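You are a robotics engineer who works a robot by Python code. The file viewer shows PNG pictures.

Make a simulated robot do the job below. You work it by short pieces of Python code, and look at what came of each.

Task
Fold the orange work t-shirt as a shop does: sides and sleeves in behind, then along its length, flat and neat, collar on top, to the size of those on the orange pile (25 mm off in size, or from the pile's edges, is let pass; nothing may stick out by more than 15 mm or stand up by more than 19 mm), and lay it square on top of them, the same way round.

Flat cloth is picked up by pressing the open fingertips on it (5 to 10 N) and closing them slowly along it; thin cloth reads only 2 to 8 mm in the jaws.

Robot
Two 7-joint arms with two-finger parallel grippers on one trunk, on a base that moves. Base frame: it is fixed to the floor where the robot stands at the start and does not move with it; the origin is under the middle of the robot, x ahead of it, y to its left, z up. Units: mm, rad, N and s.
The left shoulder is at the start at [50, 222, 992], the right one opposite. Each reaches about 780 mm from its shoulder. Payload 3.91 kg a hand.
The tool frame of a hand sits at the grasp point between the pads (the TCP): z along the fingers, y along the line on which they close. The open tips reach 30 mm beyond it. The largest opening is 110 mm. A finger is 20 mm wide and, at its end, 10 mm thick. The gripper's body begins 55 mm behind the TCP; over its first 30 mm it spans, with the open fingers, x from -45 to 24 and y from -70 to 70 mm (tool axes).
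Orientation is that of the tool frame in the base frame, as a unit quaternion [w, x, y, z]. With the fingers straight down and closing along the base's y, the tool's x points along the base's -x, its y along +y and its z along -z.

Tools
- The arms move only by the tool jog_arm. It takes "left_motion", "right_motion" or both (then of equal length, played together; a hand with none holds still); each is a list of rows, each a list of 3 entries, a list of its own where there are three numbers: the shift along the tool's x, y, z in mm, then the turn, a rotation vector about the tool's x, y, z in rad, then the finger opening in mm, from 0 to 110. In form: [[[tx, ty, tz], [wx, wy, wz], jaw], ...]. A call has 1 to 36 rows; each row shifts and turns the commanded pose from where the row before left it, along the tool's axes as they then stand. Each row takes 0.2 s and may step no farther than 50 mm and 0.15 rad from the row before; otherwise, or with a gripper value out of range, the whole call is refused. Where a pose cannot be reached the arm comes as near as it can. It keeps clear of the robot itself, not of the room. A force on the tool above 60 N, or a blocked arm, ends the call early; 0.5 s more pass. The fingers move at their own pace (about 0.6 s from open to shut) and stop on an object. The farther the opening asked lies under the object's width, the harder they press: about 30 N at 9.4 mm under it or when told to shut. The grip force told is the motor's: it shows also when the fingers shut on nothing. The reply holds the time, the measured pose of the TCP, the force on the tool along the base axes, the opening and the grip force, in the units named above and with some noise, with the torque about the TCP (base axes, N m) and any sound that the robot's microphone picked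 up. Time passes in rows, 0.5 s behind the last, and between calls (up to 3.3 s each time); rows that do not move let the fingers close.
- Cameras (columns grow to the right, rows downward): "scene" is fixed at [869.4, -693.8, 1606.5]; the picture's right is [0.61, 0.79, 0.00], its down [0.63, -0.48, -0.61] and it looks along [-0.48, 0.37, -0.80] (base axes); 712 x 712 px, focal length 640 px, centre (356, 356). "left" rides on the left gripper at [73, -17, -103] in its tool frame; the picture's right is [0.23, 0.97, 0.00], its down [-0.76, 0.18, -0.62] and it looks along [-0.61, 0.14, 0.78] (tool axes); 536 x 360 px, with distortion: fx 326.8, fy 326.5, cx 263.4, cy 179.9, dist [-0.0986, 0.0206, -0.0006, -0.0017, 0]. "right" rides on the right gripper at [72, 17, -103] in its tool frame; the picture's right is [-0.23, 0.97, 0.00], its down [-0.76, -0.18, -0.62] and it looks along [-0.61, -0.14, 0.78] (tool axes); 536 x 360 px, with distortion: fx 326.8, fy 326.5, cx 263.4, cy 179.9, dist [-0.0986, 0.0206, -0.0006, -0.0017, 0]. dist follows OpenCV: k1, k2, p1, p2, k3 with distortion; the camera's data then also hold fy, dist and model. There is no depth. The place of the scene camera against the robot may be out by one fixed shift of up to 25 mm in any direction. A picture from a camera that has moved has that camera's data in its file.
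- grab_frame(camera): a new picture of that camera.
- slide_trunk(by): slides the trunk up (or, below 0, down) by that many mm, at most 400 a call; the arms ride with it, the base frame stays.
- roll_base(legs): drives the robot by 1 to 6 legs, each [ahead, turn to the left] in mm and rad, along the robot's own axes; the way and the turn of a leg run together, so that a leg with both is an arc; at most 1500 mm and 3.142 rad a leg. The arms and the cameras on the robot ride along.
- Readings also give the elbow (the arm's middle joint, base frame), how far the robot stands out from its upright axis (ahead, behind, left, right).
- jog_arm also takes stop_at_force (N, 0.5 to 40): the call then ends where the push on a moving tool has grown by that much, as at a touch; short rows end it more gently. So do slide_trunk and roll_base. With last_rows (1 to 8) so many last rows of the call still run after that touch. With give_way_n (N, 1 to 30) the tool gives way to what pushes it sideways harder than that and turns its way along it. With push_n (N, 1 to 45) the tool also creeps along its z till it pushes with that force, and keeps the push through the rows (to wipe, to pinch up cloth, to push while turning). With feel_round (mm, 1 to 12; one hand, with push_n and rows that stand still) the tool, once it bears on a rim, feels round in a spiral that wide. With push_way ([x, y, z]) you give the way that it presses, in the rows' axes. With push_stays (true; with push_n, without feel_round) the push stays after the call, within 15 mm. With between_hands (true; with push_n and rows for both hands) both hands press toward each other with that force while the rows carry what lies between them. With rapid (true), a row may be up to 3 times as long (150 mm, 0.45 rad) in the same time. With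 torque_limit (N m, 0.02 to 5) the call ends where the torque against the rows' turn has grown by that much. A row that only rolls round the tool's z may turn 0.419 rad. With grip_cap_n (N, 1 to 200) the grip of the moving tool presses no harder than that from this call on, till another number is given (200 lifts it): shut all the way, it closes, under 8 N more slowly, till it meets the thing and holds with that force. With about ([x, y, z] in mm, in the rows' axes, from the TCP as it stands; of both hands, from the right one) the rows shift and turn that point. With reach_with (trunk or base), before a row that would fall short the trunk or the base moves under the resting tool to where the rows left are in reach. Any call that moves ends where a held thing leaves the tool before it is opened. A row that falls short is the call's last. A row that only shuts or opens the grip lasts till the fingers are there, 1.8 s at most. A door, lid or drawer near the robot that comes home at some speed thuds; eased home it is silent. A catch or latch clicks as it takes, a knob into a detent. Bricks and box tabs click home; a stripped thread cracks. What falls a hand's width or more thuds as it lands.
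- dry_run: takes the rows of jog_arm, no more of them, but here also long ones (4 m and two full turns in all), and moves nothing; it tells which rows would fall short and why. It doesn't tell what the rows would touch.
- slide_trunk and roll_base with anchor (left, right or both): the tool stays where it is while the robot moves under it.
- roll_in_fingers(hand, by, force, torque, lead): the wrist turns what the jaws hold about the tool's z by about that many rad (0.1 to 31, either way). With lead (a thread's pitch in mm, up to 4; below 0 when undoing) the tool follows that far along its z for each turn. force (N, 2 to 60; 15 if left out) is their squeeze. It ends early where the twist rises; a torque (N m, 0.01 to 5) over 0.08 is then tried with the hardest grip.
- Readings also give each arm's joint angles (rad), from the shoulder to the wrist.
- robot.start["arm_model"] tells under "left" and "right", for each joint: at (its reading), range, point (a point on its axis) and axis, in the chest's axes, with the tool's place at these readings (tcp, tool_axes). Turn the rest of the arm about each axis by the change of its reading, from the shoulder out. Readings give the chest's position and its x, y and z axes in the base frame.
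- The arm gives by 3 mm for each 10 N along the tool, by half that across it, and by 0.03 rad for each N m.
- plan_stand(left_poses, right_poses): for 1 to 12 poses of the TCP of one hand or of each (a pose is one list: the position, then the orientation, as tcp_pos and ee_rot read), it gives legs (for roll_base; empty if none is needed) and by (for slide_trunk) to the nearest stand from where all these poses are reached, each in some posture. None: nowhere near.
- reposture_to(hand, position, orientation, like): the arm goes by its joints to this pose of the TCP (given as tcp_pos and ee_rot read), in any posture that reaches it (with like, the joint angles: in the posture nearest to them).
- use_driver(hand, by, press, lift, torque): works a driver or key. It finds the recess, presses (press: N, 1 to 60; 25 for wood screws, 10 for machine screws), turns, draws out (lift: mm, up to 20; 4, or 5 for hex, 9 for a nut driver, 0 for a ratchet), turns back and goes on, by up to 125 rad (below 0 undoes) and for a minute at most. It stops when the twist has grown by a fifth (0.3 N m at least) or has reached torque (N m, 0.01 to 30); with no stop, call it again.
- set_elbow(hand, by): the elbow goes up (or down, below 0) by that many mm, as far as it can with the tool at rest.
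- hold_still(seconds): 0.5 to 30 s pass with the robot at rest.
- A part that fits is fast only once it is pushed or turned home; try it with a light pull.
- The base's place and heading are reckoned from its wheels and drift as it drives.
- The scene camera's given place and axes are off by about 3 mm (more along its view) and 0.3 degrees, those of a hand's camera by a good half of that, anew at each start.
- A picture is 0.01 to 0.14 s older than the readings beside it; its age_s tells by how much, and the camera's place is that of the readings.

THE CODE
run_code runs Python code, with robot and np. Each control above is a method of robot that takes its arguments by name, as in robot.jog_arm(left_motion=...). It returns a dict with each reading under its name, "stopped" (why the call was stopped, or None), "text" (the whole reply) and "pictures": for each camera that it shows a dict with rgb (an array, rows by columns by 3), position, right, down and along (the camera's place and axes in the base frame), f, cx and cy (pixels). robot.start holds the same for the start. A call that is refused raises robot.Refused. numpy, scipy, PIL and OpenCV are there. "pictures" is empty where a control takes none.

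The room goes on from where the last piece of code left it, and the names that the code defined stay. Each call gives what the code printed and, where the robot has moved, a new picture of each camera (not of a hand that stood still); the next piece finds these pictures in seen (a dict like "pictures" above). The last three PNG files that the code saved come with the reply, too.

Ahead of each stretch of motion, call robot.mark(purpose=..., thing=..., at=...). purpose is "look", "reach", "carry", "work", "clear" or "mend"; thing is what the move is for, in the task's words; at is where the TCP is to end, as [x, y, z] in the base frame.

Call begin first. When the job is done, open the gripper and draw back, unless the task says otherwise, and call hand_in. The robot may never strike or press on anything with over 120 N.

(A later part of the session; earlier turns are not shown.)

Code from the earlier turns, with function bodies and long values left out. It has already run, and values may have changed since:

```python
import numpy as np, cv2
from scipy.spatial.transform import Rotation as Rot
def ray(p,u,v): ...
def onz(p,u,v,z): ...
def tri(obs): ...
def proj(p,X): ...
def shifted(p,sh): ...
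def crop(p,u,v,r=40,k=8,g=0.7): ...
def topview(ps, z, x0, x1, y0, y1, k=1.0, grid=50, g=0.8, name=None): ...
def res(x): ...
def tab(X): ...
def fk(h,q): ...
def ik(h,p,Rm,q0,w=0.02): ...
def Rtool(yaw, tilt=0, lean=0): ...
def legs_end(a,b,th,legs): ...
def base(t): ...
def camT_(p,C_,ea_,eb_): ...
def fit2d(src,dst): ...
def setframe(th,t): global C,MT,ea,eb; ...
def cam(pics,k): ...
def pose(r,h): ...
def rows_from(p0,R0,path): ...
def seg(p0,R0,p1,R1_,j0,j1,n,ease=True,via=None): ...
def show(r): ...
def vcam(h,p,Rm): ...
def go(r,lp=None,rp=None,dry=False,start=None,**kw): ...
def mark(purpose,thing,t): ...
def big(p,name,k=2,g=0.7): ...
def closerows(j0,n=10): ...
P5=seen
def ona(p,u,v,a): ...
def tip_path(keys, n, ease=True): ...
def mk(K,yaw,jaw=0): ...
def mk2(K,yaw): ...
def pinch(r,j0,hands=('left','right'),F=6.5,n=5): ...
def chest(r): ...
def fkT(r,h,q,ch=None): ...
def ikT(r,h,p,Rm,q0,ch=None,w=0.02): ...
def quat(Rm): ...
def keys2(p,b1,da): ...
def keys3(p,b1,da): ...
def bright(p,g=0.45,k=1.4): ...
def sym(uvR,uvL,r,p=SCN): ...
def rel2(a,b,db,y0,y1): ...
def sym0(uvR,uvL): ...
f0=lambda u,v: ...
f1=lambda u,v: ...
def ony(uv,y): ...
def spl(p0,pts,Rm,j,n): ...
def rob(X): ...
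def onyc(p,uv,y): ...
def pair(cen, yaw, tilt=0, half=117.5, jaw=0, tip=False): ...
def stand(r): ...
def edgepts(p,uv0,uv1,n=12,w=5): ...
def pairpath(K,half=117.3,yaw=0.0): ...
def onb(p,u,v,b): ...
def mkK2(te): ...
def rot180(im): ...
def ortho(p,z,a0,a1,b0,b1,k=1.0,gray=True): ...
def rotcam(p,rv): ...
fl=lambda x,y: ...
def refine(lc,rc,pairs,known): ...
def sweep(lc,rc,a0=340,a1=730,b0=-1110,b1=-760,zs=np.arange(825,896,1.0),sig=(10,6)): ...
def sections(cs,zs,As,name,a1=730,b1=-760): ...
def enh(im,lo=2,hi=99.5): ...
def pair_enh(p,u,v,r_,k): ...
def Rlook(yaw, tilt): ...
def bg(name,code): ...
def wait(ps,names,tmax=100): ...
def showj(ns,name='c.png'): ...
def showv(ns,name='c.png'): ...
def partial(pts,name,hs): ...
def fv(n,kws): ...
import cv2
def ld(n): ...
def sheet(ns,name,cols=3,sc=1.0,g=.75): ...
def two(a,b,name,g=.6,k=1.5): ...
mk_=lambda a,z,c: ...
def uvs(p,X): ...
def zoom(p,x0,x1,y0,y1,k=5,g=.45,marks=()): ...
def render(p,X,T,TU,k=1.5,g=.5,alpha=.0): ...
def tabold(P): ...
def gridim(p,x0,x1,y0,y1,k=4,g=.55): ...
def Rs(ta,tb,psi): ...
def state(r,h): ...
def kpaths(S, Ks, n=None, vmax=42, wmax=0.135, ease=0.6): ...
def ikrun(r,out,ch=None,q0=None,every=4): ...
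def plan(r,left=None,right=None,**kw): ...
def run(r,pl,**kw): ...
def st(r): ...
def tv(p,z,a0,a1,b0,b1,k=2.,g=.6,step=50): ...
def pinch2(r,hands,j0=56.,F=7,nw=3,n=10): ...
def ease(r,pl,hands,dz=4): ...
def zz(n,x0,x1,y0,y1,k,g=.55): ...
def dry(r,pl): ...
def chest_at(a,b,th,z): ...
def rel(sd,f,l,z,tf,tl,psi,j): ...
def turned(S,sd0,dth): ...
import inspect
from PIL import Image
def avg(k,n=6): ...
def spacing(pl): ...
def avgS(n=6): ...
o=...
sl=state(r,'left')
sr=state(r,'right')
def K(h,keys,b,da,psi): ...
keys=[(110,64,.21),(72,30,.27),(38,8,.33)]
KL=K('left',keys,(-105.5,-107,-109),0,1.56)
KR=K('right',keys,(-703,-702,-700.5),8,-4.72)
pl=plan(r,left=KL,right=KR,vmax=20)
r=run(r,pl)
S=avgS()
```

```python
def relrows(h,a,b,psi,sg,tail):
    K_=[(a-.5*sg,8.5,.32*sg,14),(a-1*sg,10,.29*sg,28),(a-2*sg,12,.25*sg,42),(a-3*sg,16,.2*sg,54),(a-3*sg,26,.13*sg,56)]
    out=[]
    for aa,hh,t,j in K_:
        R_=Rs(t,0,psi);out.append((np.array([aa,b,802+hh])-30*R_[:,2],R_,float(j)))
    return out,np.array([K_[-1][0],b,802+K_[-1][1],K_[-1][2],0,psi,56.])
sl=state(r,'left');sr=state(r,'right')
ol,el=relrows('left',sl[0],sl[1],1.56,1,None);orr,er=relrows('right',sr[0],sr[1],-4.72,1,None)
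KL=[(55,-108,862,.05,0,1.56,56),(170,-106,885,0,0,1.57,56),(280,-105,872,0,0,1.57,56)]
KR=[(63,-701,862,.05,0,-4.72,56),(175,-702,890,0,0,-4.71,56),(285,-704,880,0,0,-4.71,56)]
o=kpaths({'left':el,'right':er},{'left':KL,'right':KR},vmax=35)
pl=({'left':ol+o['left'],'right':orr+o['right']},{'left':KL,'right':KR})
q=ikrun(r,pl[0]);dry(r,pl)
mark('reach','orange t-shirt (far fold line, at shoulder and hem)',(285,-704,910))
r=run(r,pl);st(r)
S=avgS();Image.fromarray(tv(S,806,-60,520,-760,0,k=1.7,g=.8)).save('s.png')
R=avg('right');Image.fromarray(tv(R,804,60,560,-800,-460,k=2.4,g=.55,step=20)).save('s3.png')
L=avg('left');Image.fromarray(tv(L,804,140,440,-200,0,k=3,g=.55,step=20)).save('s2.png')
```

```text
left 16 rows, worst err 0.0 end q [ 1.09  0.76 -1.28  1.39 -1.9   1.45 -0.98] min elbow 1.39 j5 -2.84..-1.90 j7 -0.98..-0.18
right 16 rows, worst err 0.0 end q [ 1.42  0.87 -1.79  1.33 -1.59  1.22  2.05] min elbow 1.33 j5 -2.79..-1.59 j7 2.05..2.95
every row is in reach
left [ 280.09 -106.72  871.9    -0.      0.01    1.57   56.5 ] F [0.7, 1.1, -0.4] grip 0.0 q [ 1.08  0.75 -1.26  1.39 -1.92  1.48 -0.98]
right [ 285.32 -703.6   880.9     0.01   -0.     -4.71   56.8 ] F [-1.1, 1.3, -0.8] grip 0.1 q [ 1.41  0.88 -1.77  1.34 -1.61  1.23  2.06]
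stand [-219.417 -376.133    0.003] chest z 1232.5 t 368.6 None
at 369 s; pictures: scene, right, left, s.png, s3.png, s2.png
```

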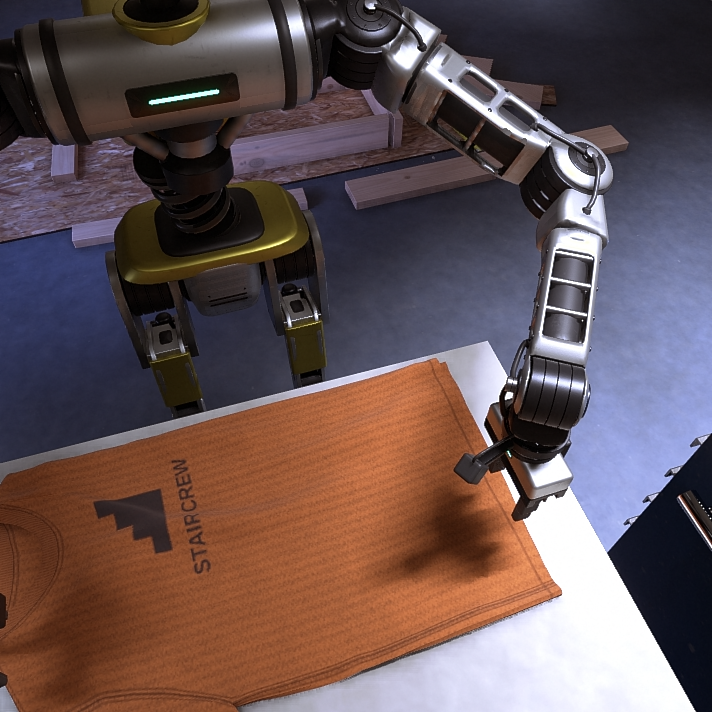

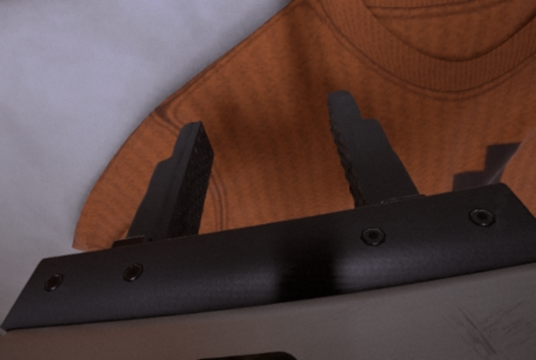

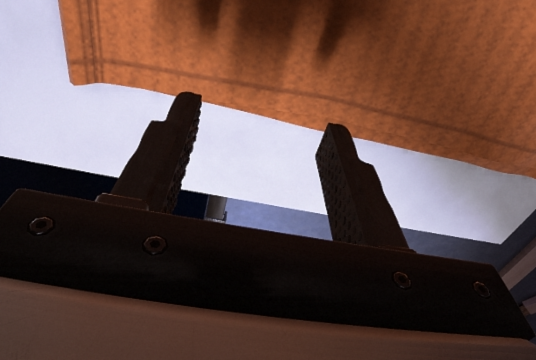

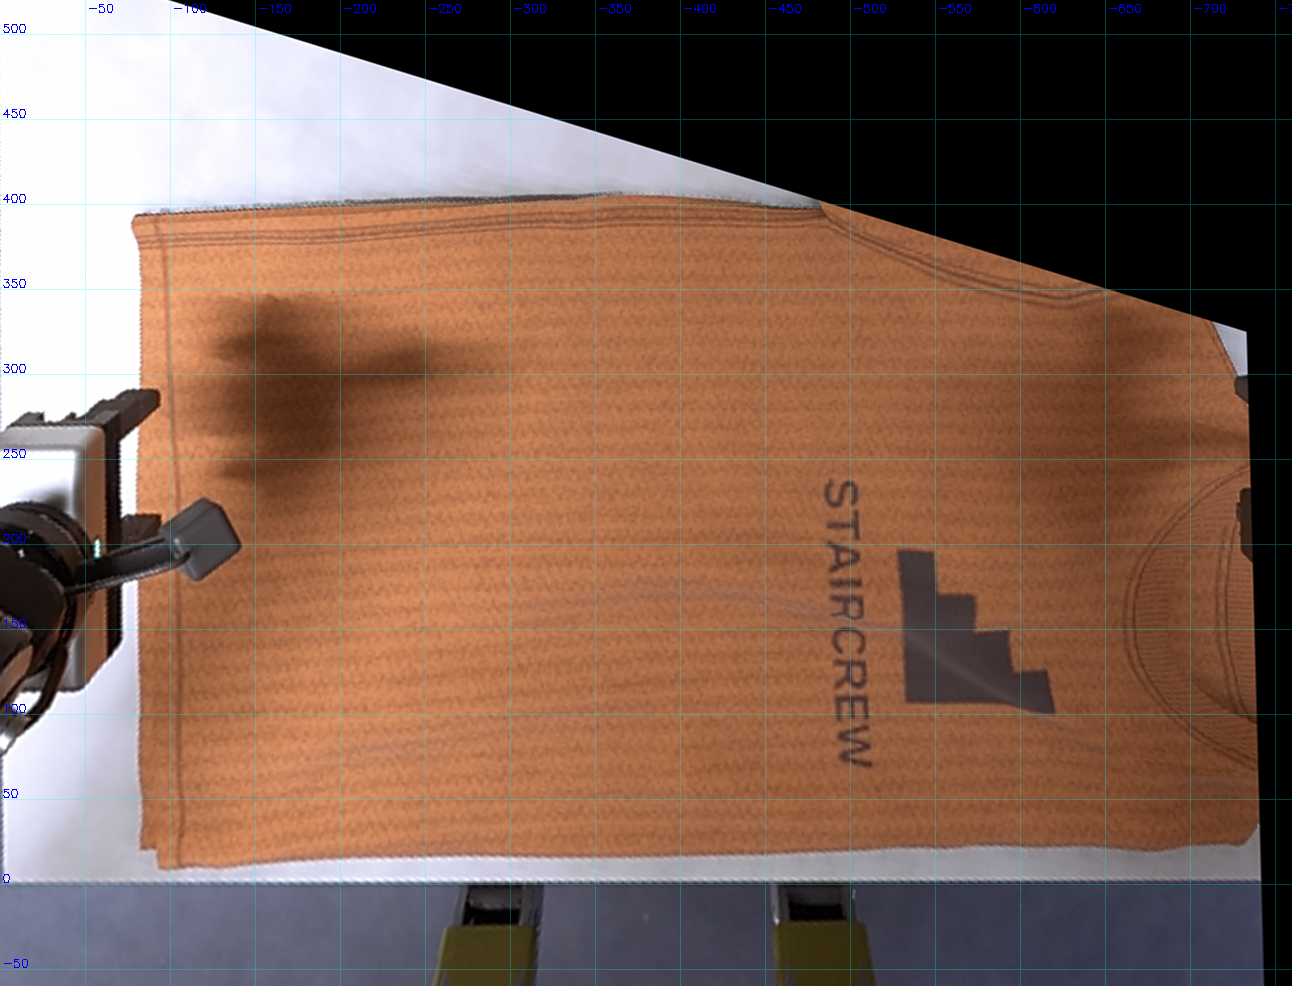

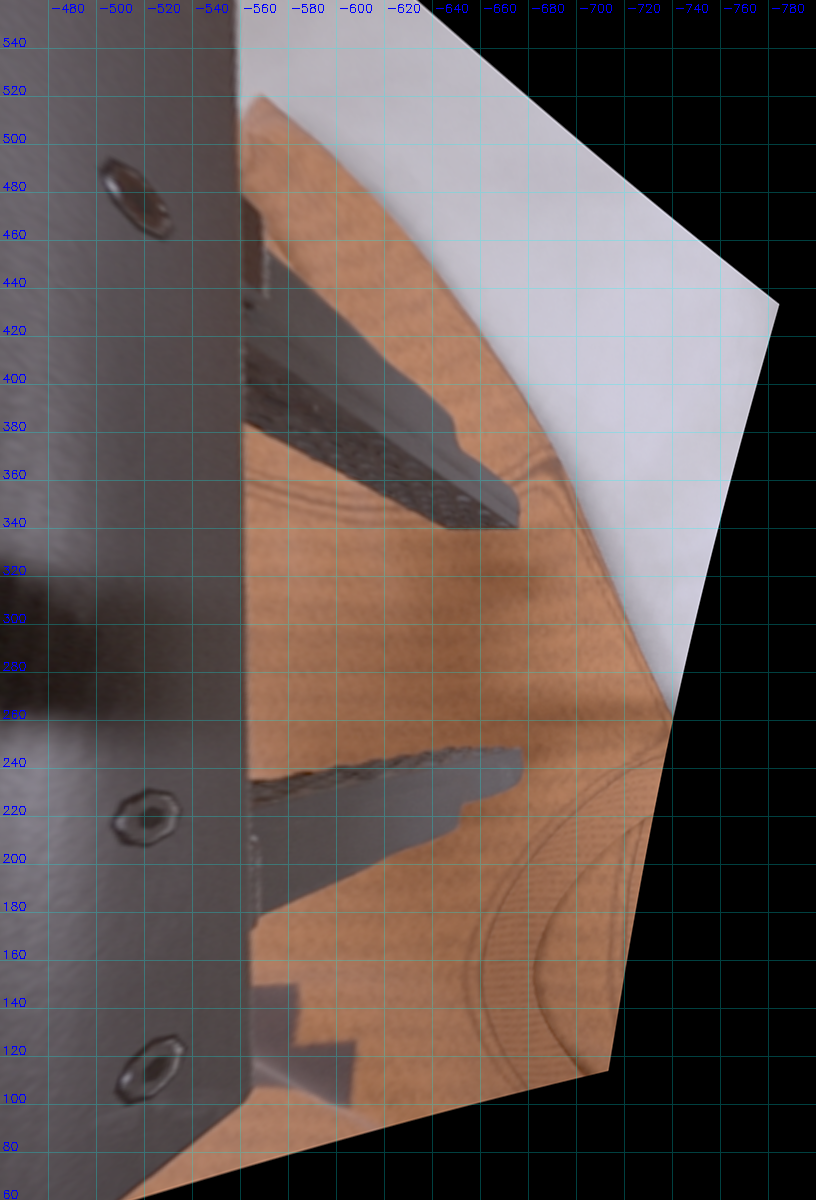

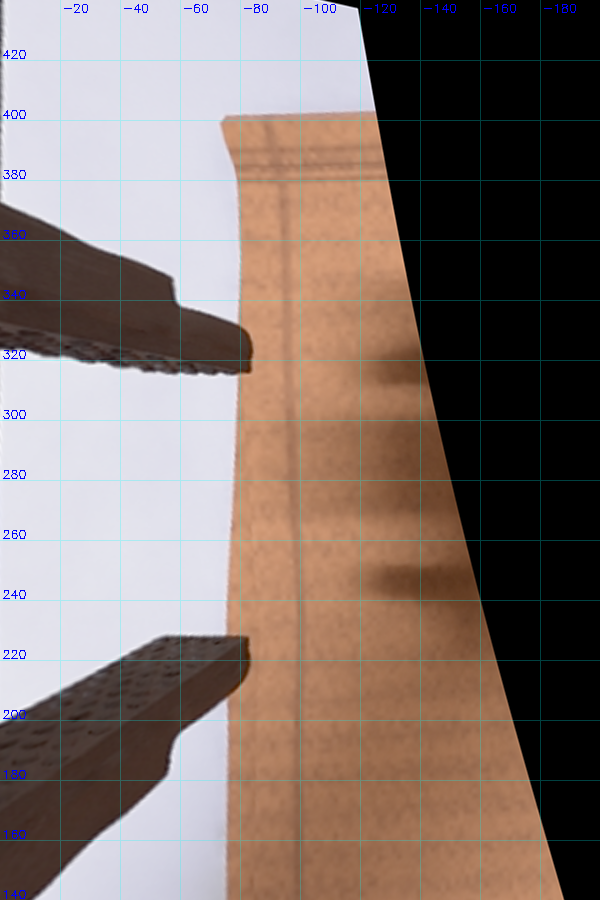

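```python
sd=stand(r);print(sd);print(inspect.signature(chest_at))
q0={h:r[h+'_joint angles'] for h in('left','right')}
def farfold(at,tt,hh=240):
    ks_=[(0,4,0),(-35,45,.05),(-130,140,tt*.6),(at-285,hh,tt),(at-285+22,hh-19,tt*.9),(-140,130,tt*.3),(-55,52,-.14),(-22,24,-.24),(2,8,-.3)]
    KL=[(280+d,-104,802+h_,t,0,1.57,0) for d,h_,t in ks_];KR=[(290+d,-701,802+h_,t,0,-4.71,0) for d,h_,t in ks_]
    return KL,KR
for at,tt in((40,0),(40,.2),(40,.45),(55,.2)):
    KL,KR=farfold(at,tt);pl=plan(r,left=KL,right=KR,vmax=30);print(at,tt);ikrun(r,pl[0]);dry(r,pl)
```

```text
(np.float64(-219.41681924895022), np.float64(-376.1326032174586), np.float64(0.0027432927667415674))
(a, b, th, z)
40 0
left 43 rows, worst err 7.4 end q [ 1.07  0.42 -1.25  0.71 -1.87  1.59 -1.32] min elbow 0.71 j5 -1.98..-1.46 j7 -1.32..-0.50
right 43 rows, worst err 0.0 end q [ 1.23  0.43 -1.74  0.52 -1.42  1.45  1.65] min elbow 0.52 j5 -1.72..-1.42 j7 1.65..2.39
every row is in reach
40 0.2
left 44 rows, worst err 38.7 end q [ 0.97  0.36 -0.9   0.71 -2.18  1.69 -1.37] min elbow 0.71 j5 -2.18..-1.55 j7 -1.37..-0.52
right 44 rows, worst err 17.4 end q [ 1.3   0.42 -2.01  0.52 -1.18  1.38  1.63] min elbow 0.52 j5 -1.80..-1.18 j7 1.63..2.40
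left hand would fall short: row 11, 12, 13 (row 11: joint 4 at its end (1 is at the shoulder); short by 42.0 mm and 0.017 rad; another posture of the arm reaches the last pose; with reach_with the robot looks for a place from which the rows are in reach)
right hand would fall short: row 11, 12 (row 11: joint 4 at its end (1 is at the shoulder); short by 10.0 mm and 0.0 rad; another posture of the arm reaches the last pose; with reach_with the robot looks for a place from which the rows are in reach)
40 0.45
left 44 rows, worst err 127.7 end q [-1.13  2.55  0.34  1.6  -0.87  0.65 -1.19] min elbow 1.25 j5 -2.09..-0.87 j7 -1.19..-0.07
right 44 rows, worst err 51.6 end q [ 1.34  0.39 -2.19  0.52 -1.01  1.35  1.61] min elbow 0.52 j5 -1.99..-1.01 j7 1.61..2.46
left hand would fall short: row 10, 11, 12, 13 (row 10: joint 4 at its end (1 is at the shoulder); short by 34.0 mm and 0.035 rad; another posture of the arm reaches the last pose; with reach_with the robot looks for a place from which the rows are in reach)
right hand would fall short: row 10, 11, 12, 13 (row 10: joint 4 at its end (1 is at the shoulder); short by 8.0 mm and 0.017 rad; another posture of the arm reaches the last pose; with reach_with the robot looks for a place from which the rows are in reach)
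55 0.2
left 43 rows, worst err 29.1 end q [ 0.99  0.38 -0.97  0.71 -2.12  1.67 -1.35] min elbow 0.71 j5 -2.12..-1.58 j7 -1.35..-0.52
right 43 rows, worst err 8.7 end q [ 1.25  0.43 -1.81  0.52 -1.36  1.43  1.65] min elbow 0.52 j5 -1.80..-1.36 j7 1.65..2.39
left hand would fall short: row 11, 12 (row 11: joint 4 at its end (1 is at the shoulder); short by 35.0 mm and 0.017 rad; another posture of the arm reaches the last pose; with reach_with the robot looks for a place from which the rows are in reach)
at 369 s; pictures: scene
```

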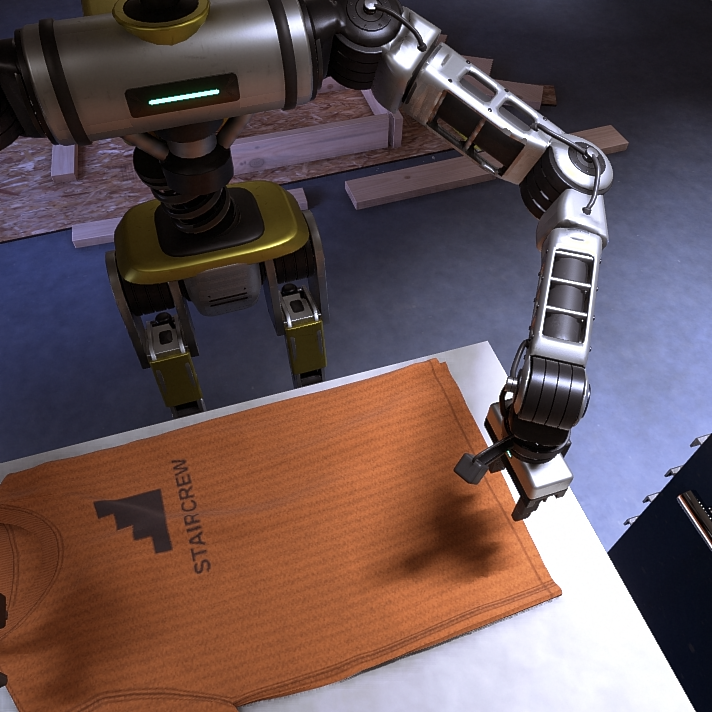

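```python
KL=[(280,-106,835,0,0,1.56,56),(280,-106,806.5,0,0,1.56,56)]
KR=[(290,-699,840,0,0,-4.72,56),(290,-699,807,0,0,-4.72,56)]
pl=plan(r,left=KL,right=KR,vmax=24)
mark('reach','orange t-shirt (far fold line, at shoulder and hem)',(290,-699,832))
r=run(r,pl);st(r)
r=pinch2(r,('left','right'),56.,7,nw=4,n=7)
S=avgS();Image.fromarray(tv(S,806,-60,520,-760,0,k=1.7,g=.8)).save('s.png')
```

```text
left [ 279.49 -105.15  806.      0.01    0.      1.56   56.5 ] F [-1.7, 2.2, -1.1] grip 0.0 q [ 0.98  0.69 -1.3   1.25 -1.97  1.32 -1.04]
right [ 289.33 -699.35  806.7    -0.     -0.     -4.72   56.5 ] F [0.1, 0.7, -0.4] grip 0.3 q [ 1.26  0.76 -1.77  1.15 -1.62  1.1   2.01]
stand [-219.417 -376.133    0.003] chest z 1232.5 t 369.9 None
left [ 280.01 -105.98  801.      0.01   -0.01    1.56    3.5 ] F [-1.3, 1.1, 4.6] grip 29.8 q [ 0.97  0.68 -1.29  1.24 -1.96  1.31 -1.05]
right [ 290.4  -698.93  802.4     0.01    0.     -4.73    4.1 ] F [-0.9, -0.4, 8.4] grip 29.9 q [ 1.25  0.75 -1.77  1.13 -1.62  1.09  2.01]
stand [-219.417 -376.133    0.003] chest z 1232.5 t 378.9 None
[]
at 379 s; pictures: scene, right, left, s.png
```

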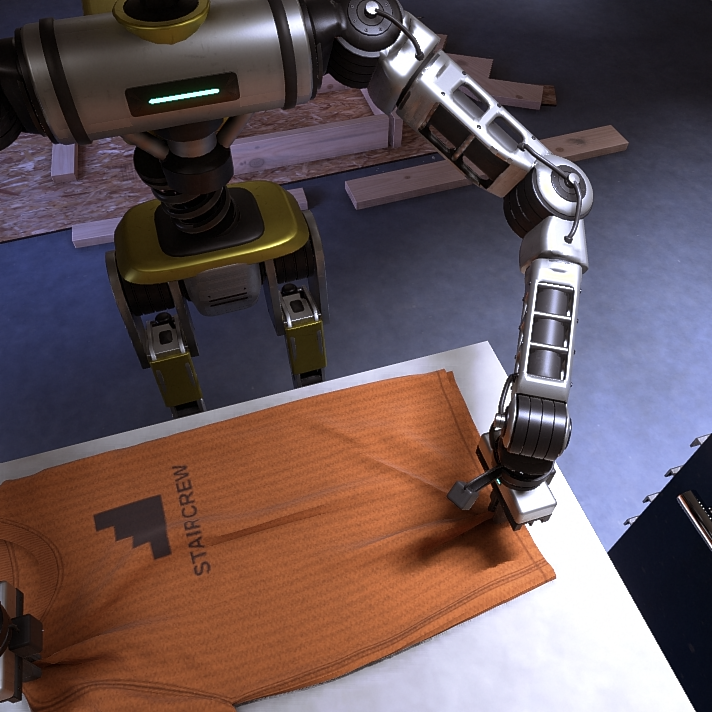

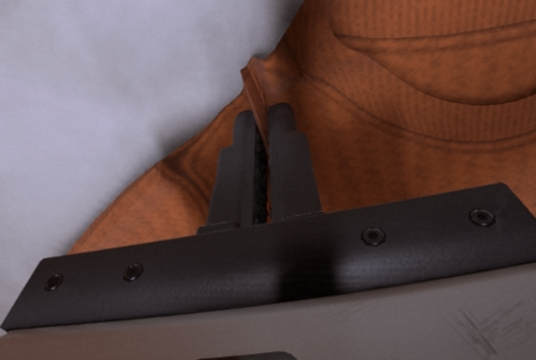

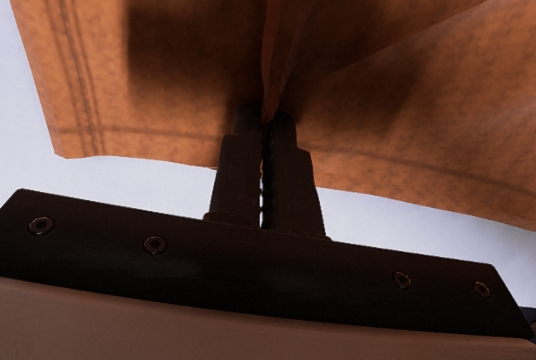

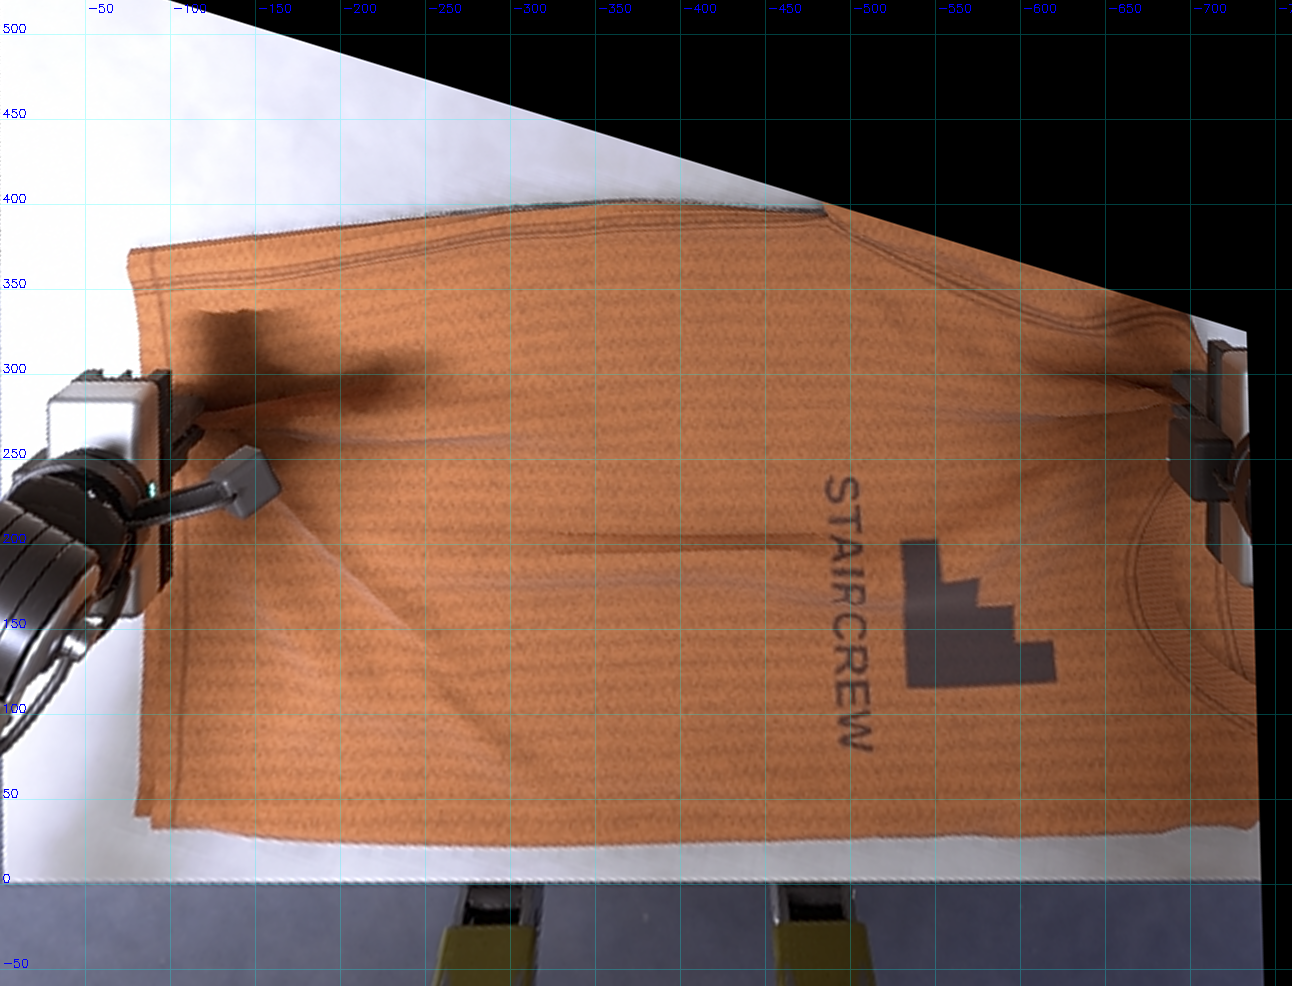

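```python
KL=[(248,-104.5,845,-.02,0,1.56,0),(150,-102,942,-.06,0,1.56,0),(43,-100.5,1042,-.1,0,1.56,0)]
KR=[(258,-700,845,-.02,0,-4.72,0),(160,-702,942,-.06,0,-4.72,0),(53,-703.5,1042,-.1,0,-4.72,0)]
pl=plan(r,left=KL,right=KR,vmax=28)
pl=ease(r,pl,('left','right'))
q=ikrun(r,pl[0]);print(spacing(pl));dry(r,pl)
mark('work','far side and sleeve of the t-shirt (fold in behind)',(53,-703,1072))
r=run(r,pl);st(r)
```

```text
left 19 rows, worst err 0.0 end q [ 1.19  1.36 -1.04  2.42 -1.42  1.79 -0.53] min elbow 1.24 j5 -1.97..-1.42 j7 -1.05..-0.53
right 19 rows, worst err 0.0 end q [ 1.71  1.54 -1.59  2.33 -1.42  1.72  2.38] min elbow 1.14 j5 -1.66..-1.42 j7 2.01..2.38
[593, 593, 593, 594, 594, 595, 596, 597, 598, 599, 599, 600, 601, 601, 602, 602, 603, 603, 603]
every row is in reach
left [  44.64 -101.36 1040.07   -0.11    0.      1.56    3.5 ] F [0.4, -0.9, -0.7] grip 29.5 q [ 1.17  1.34 -1.02  2.41 -1.42  1.8  -0.52]
right [  53.95 -705.25 1038.46   -0.1     0.     -4.71    3.8 ] F [0.6, -0.5, -2.6] grip 30.3 q [ 1.64  1.54 -1.54  2.33 -1.43  1.72  2.37]
stand [-219.511 -376.165    0.003] chest z 1232.5 t 383.2 None
at 383 s; pictures: scene, right, left
```

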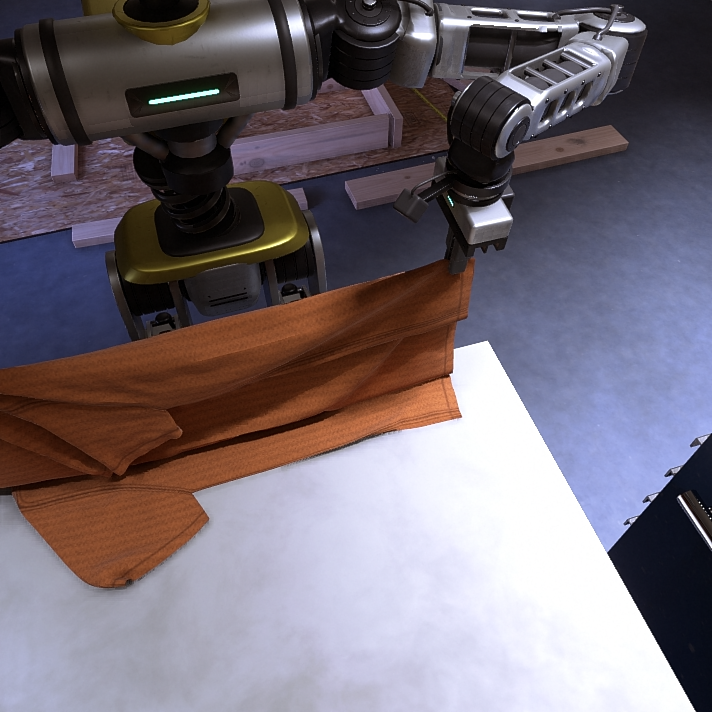

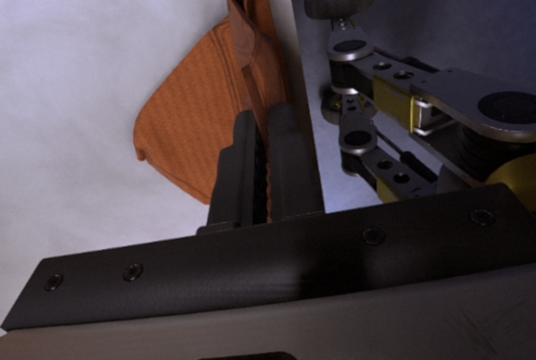

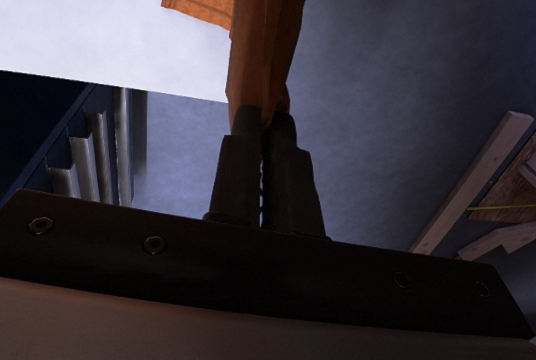

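```python
S=avgS(4);o=cv2.resize(np.clip(255*(S['rgb']/200)**.7,0,255).astype(np.uint8)[240:610,:500],None,fx=2.6,fy=2.6,interpolation=cv2.INTER_CUBIC)
Image.fromarray(o).save('s.png')
for uv in[(118,475),(180,433),(170,408),(465,318)]:
    print(uv,[np.round(ona(S,*uv,a_)) for a_ in(50,70)])
for uv in[(110,589),(135,580),(208,521),(462,417),(450,377),(15,492)]: print(uv,np.round(onz(S,*uv,804)))
```

```text
(118, 475) [array([  50., -593.,  773.]), array([  70., -585.,  806.])]
(180, 433) [array([  50., -490.,  839.]), array([  70., -486.,  870.])]
(170, 408) [array([  50., -490.,  903.]), array([  70., -486.,  931.])]
(465, 318) [array([ 50., -81., 942.]), array([ 70., -93., 969.])]
(110, 589) [ 224. -607.  804.]
(135, 580) [ 222. -577.  804.]
(208, 521) [ 172. -478.  804.]
(462, 417) [121. -96. 804.]
(450, 377) [ 49. -85. 804.]
(15, 492) [  54. -721.  804.]
at 385 s; pictures: s.png
```

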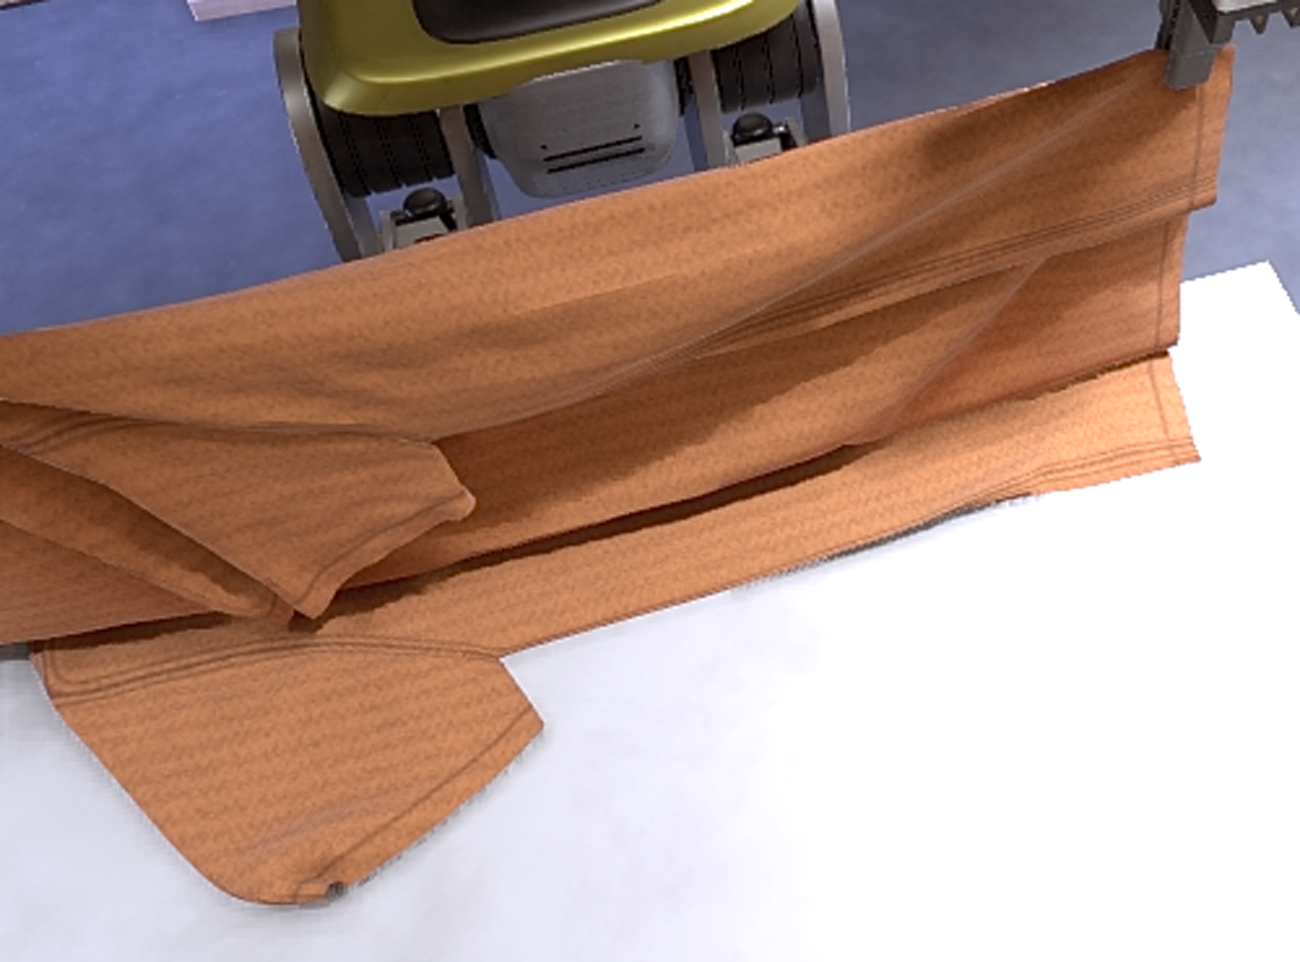

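```python
keys=[(68,234,-.08),(84,218,-.06),(104,198,-.05),(151,150,-.04),(199,100,-.07),(241,57,-.15),(269,28,-.24),(291,9,-.3)]
KL=K('left',keys,(-101,-101,-101,-101,-101,-102,-103,-104),-10,1.56);KR=K('right',keys,(-704.5,-704.5,-704.5,-704.5,-704,-703,-702,-700.5),0,-4.72)
pl=plan(r,left=KL,right=KR,vmax=21);q=ikrun(r,pl[0]);dry(r,pl)
mark('work','far side and sleeve of the t-shirt (fold in behind)',(300,-700,840))
r=run(r,pl);st(r)
S=avgS();Image.fromarray(tv(S,808,-60,400,-760,0,k=1.7,g=.8)).save('s.png')
```

```text
left 21 rows, worst err 0.0 end q [ 1.09  0.43 -1.3   0.73 -1.83  1.58 -1.31] min elbow 0.73 j5 -1.85..-1.44 j7 -1.31..-0.54
right 21 rows, worst err 0.0 end q [ 1.22  0.45 -1.69  0.54 -1.47  1.46  1.67] min elbow 0.54 j5 -1.66..-1.44 j7 1.67..2.37
every row is in reach
left [ 280.08 -103.58  811.24   -0.3     0.      1.56    3.5 ] F [-1.2, 0.4, -0.8] grip 29.8 q [ 1.09  0.43 -1.3   0.73 -1.83  1.58 -1.31]
right [ 290.06 -700.97  810.94   -0.3    -0.     -4.72    3.8 ] F [0.9, -0.3, -0.9] grip 30.3 q [ 1.23  0.45 -1.74  0.54 -1.43  1.44  1.68]
stand [-219.417 -376.133    0.003] chest z 1233.5 t 389.8 None
at 390 s; pictures: scene, right, left, s.png
```

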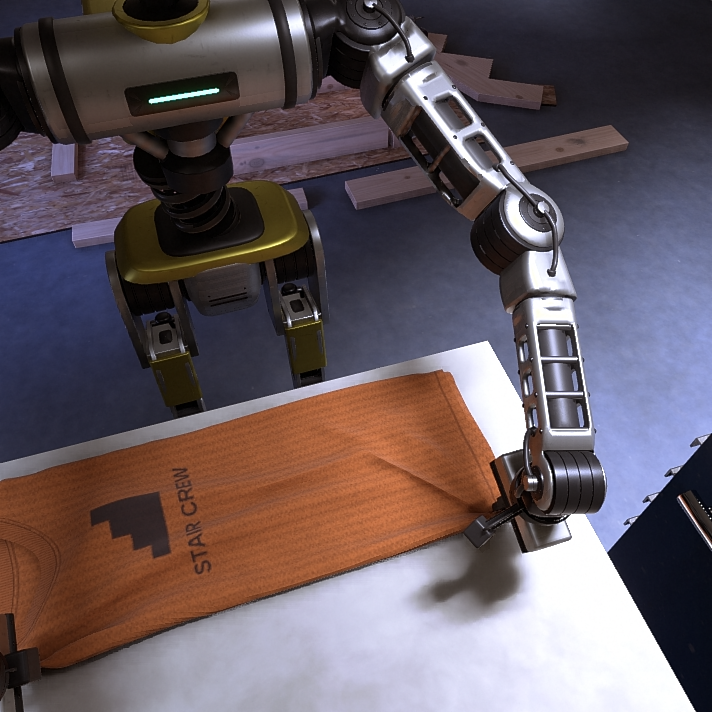

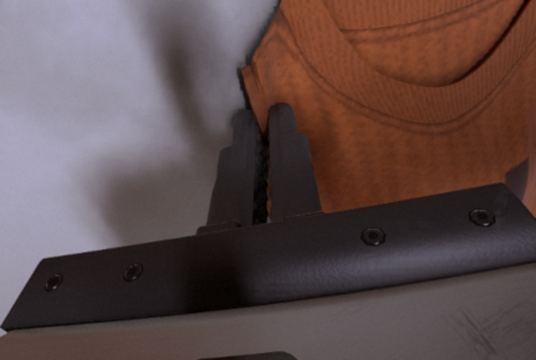

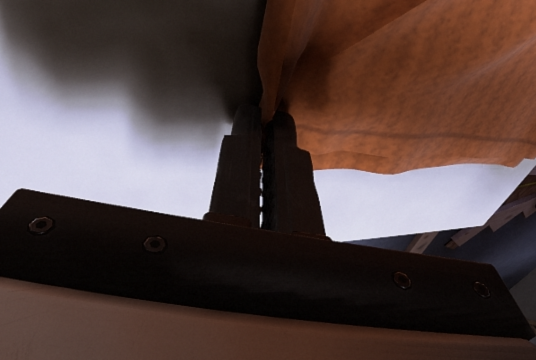

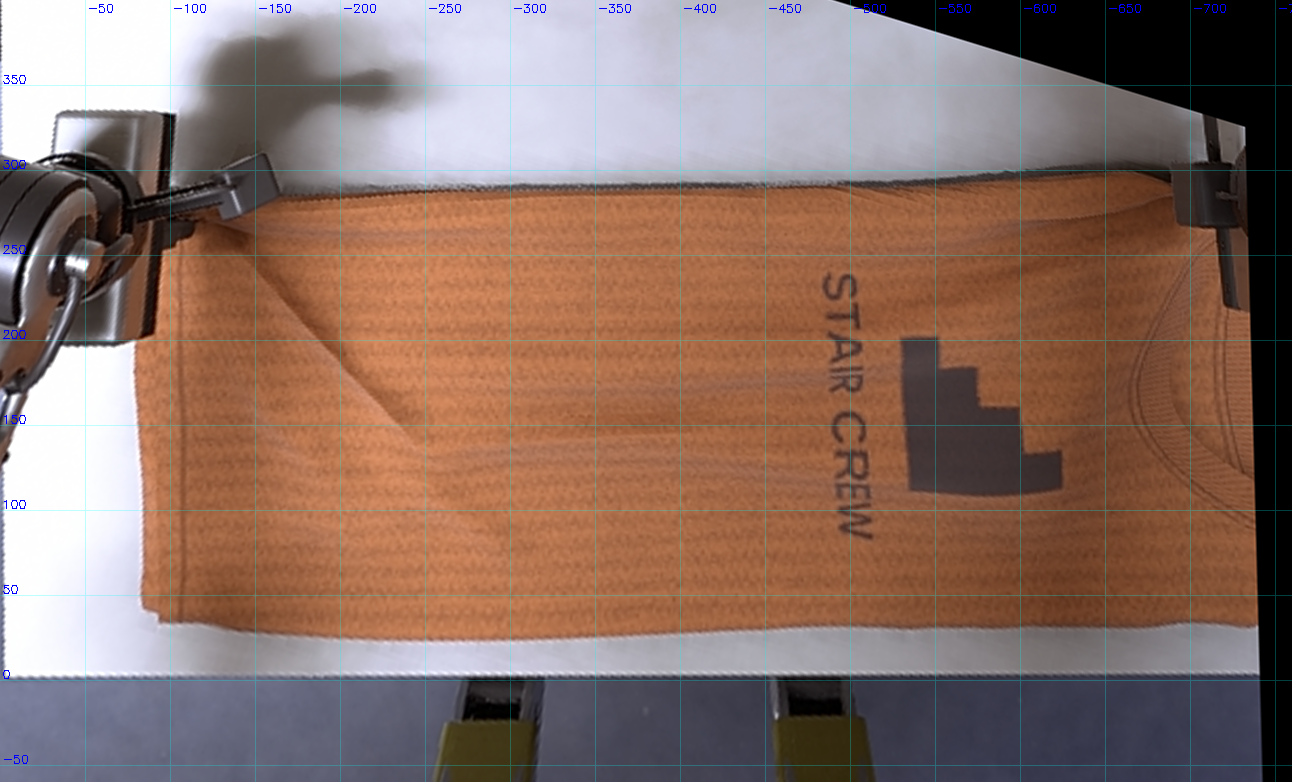

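```python
def pairR(cen,yaw,tilt,half,lean,jaw=0,outL=True):
    # yaw=0: left hand at +b; print toward +a. lean: each hand's fingers point inward by that much. returns TCP poses from the tips' centre
    Z=Rot.from_rotvec([0,0,yaw]).as_matrix();T=Rot.from_rotvec([0,-tilt,0]).as_matrix();out=[]
    for sg,ln in((1,lean[0]),(-1,lean[1])):
        psi=-np.pi/2 if (sg<0 or outL) else np.pi/2
        Rm=Z@T@Rot.from_rotvec([-sg*ln,0,0]).as_matrix()@Rtool(psi);p=np.array(cen,float)+Z@np.array([0,sg*half,0])
        out.append((p-30*Rm[:,2],Rm,float(jaw)))
    return out
def lerp_path(p0,R0,p1,R1,j,n):
    rv=Rot.from_matrix(R0.T@R1).as_rotvec();return [(p0+(p1-p0)*(i+1)/n,R0@Rot.from_rotvec(rv*(i+1)/n).as_matrix(),float(j)) for i in range(n)]
for ln in(0.,.08,.15):
    P0=pairR((162,-410,900),-np.pi/2,0,68,(ln,ln),63);P1=pairR((162,-410,806),-np.pi/2,0,68,(ln,ln),63)
    out={}
    for i,h in enumerate(('left','right')):
        p_,R_=pose(r,h);pth=lerp_path(p_,R_,p_+[0,0,70],R_,56,1)+lerp_path(p_+[0,0,70],R_,P0[i][0],P0[i][1],63,8)+[P1[i]]
        for u in np.linspace(0,1,11)[1:]: pth.append(pairR((162-60*u,-410+30*u,806+380*u),-np.pi/2*(1-u),0,68,(ln,ln))[i])
        out[h]=pth
    print(ln,np.round(out['left'][9][1][:,0],2),np.round(out['left'][9][1][:,2],2),np.round(out['right'][9][1][:,2],2));ikrun(r,out);go(r,out['left'],out['right'],dry=True)
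```

```text
0.0 [1. 0. 0.] [ 0.  0. -1.] [ 0.  0. -1.]
left 20 rows, worst err 0.0 end q [ 2.25  0.49 -1.7   1.96 -0.94  1.54  2.98] min elbow 0.95 j5 -2.24..-0.94 j7 -1.20..2.98
right 20 rows, worst err 0.0 end q [ 1.92  0.51 -1.33  1.98 -1.12  1.81 -0.01] min elbow 0.82 j5 -2.03..-1.12 j7 -0.01..1.84
every row is in reach
0.08 [ 1.    0.   -0.08] [-0.08 -0.   -1.  ] [ 0.08  0.   -1.  ]
left 20 rows, worst err 0.0 end q [ 2.2   0.56 -1.65  1.99 -0.96  1.51  2.98] min elbow 0.95 j5 -2.16..-0.96 j7 -1.20..2.98
right 20 rows, worst err 0.0 end q [ 1.94  0.58 -1.35  2.01 -1.1   1.72 -0.04] min elbow 0.82 j5 -2.14..-1.10 j7 -0.04..1.86
every row is in reach
0.15 [ 0.99  0.   -0.15] [-0.15 -0.   -0.99] [ 0.15  0.   -0.99]
left 20 rows, worst err 0.0 end q [ 2.16  0.61 -1.6   2.02 -0.98  1.49  2.98] min elbow 0.88 j5 -2.09..-0.98 j7 -1.20..2.98
right 20 rows, worst err 0.0 end q [ 1.96  0.63 -1.38  2.04 -1.08  1.64 -0.08] min elbow 0.82 j5 -2.24..-1.08 j7 -0.08..1.89
every row is in reach
at 390 s; pictures: scene
```

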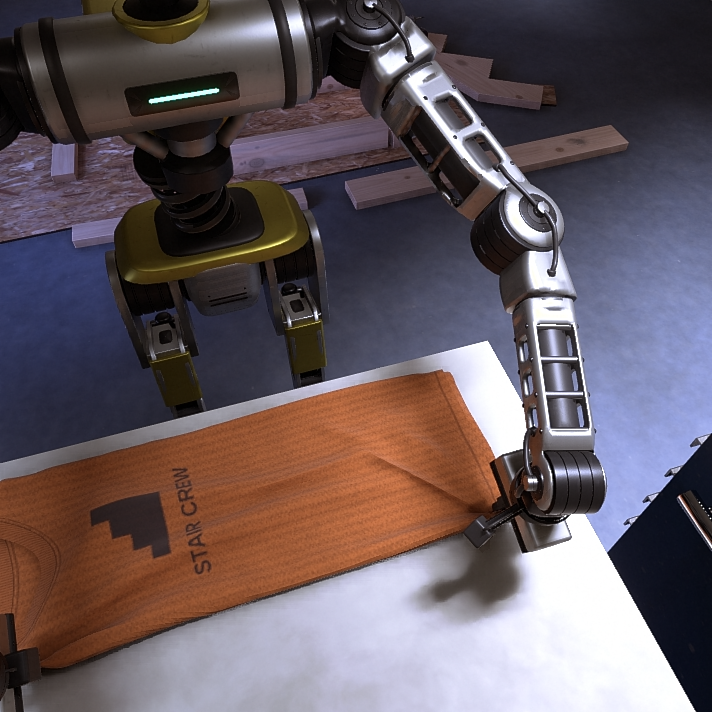

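```python
def testpinch(half,ln,outL=True):
    P0=pairR((162,-410,900),-np.pi/2,0,half+30,(ln,ln),63,outL);P1=pairR((162,-410,806),-np.pi/2,0,half,(ln,ln),63,outL)
    out={}
    for i,h in enumerate(('left','right')):
        p_,R_=pose(r,h);out[h]=lerp_path(p_,R_,p_+[0,0,70],R_,56,1)+lerp_path(p_+[0,0,70],R_,P0[i][0],P0[i][1],63,4)+[P1[i]]
    print(half,ln,end=' ');go(r,out['left'],out['right'],dry=True)
for half in(60,50,40,25): testpinch(half,0)
S=avgS(4);Image.fromarray(cv2.resize(np.clip(255*(S['rgb']/200)**.7,0,255).astype(np.uint8)[400:580,440:620],None,fx=5,fy=5,interpolation=cv2.INTER_CUBIC)).save('s.png')
```

```text
60 0 every row is in reach
50 0 every row is in reach
40 0 left hand would fall short: row 6 (row 6: the arm would meet the other arm; short by 28.0 mm and 0.0 rad; another posture of the arm reaches the last pose; with reach_with the robot looks for a place from which the rows are in reach)
25 0 left hand would fall short: row 6 (row 6: the arm would meet the other arm; short by 77.0 mm and 0.0 rad; another posture of the arm reaches the last pose; with reach_with the robot looks for a place from which the rows are in reach)
right hand would fall short: row 6 (row 6: the arm would meet the other arm; short by 25.0 mm and 0.0 rad; another posture of the arm reaches the last pose; with reach_with the robot looks for a place from which the rows are in reach)
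at 390 s; pictures: scene, s.png
```

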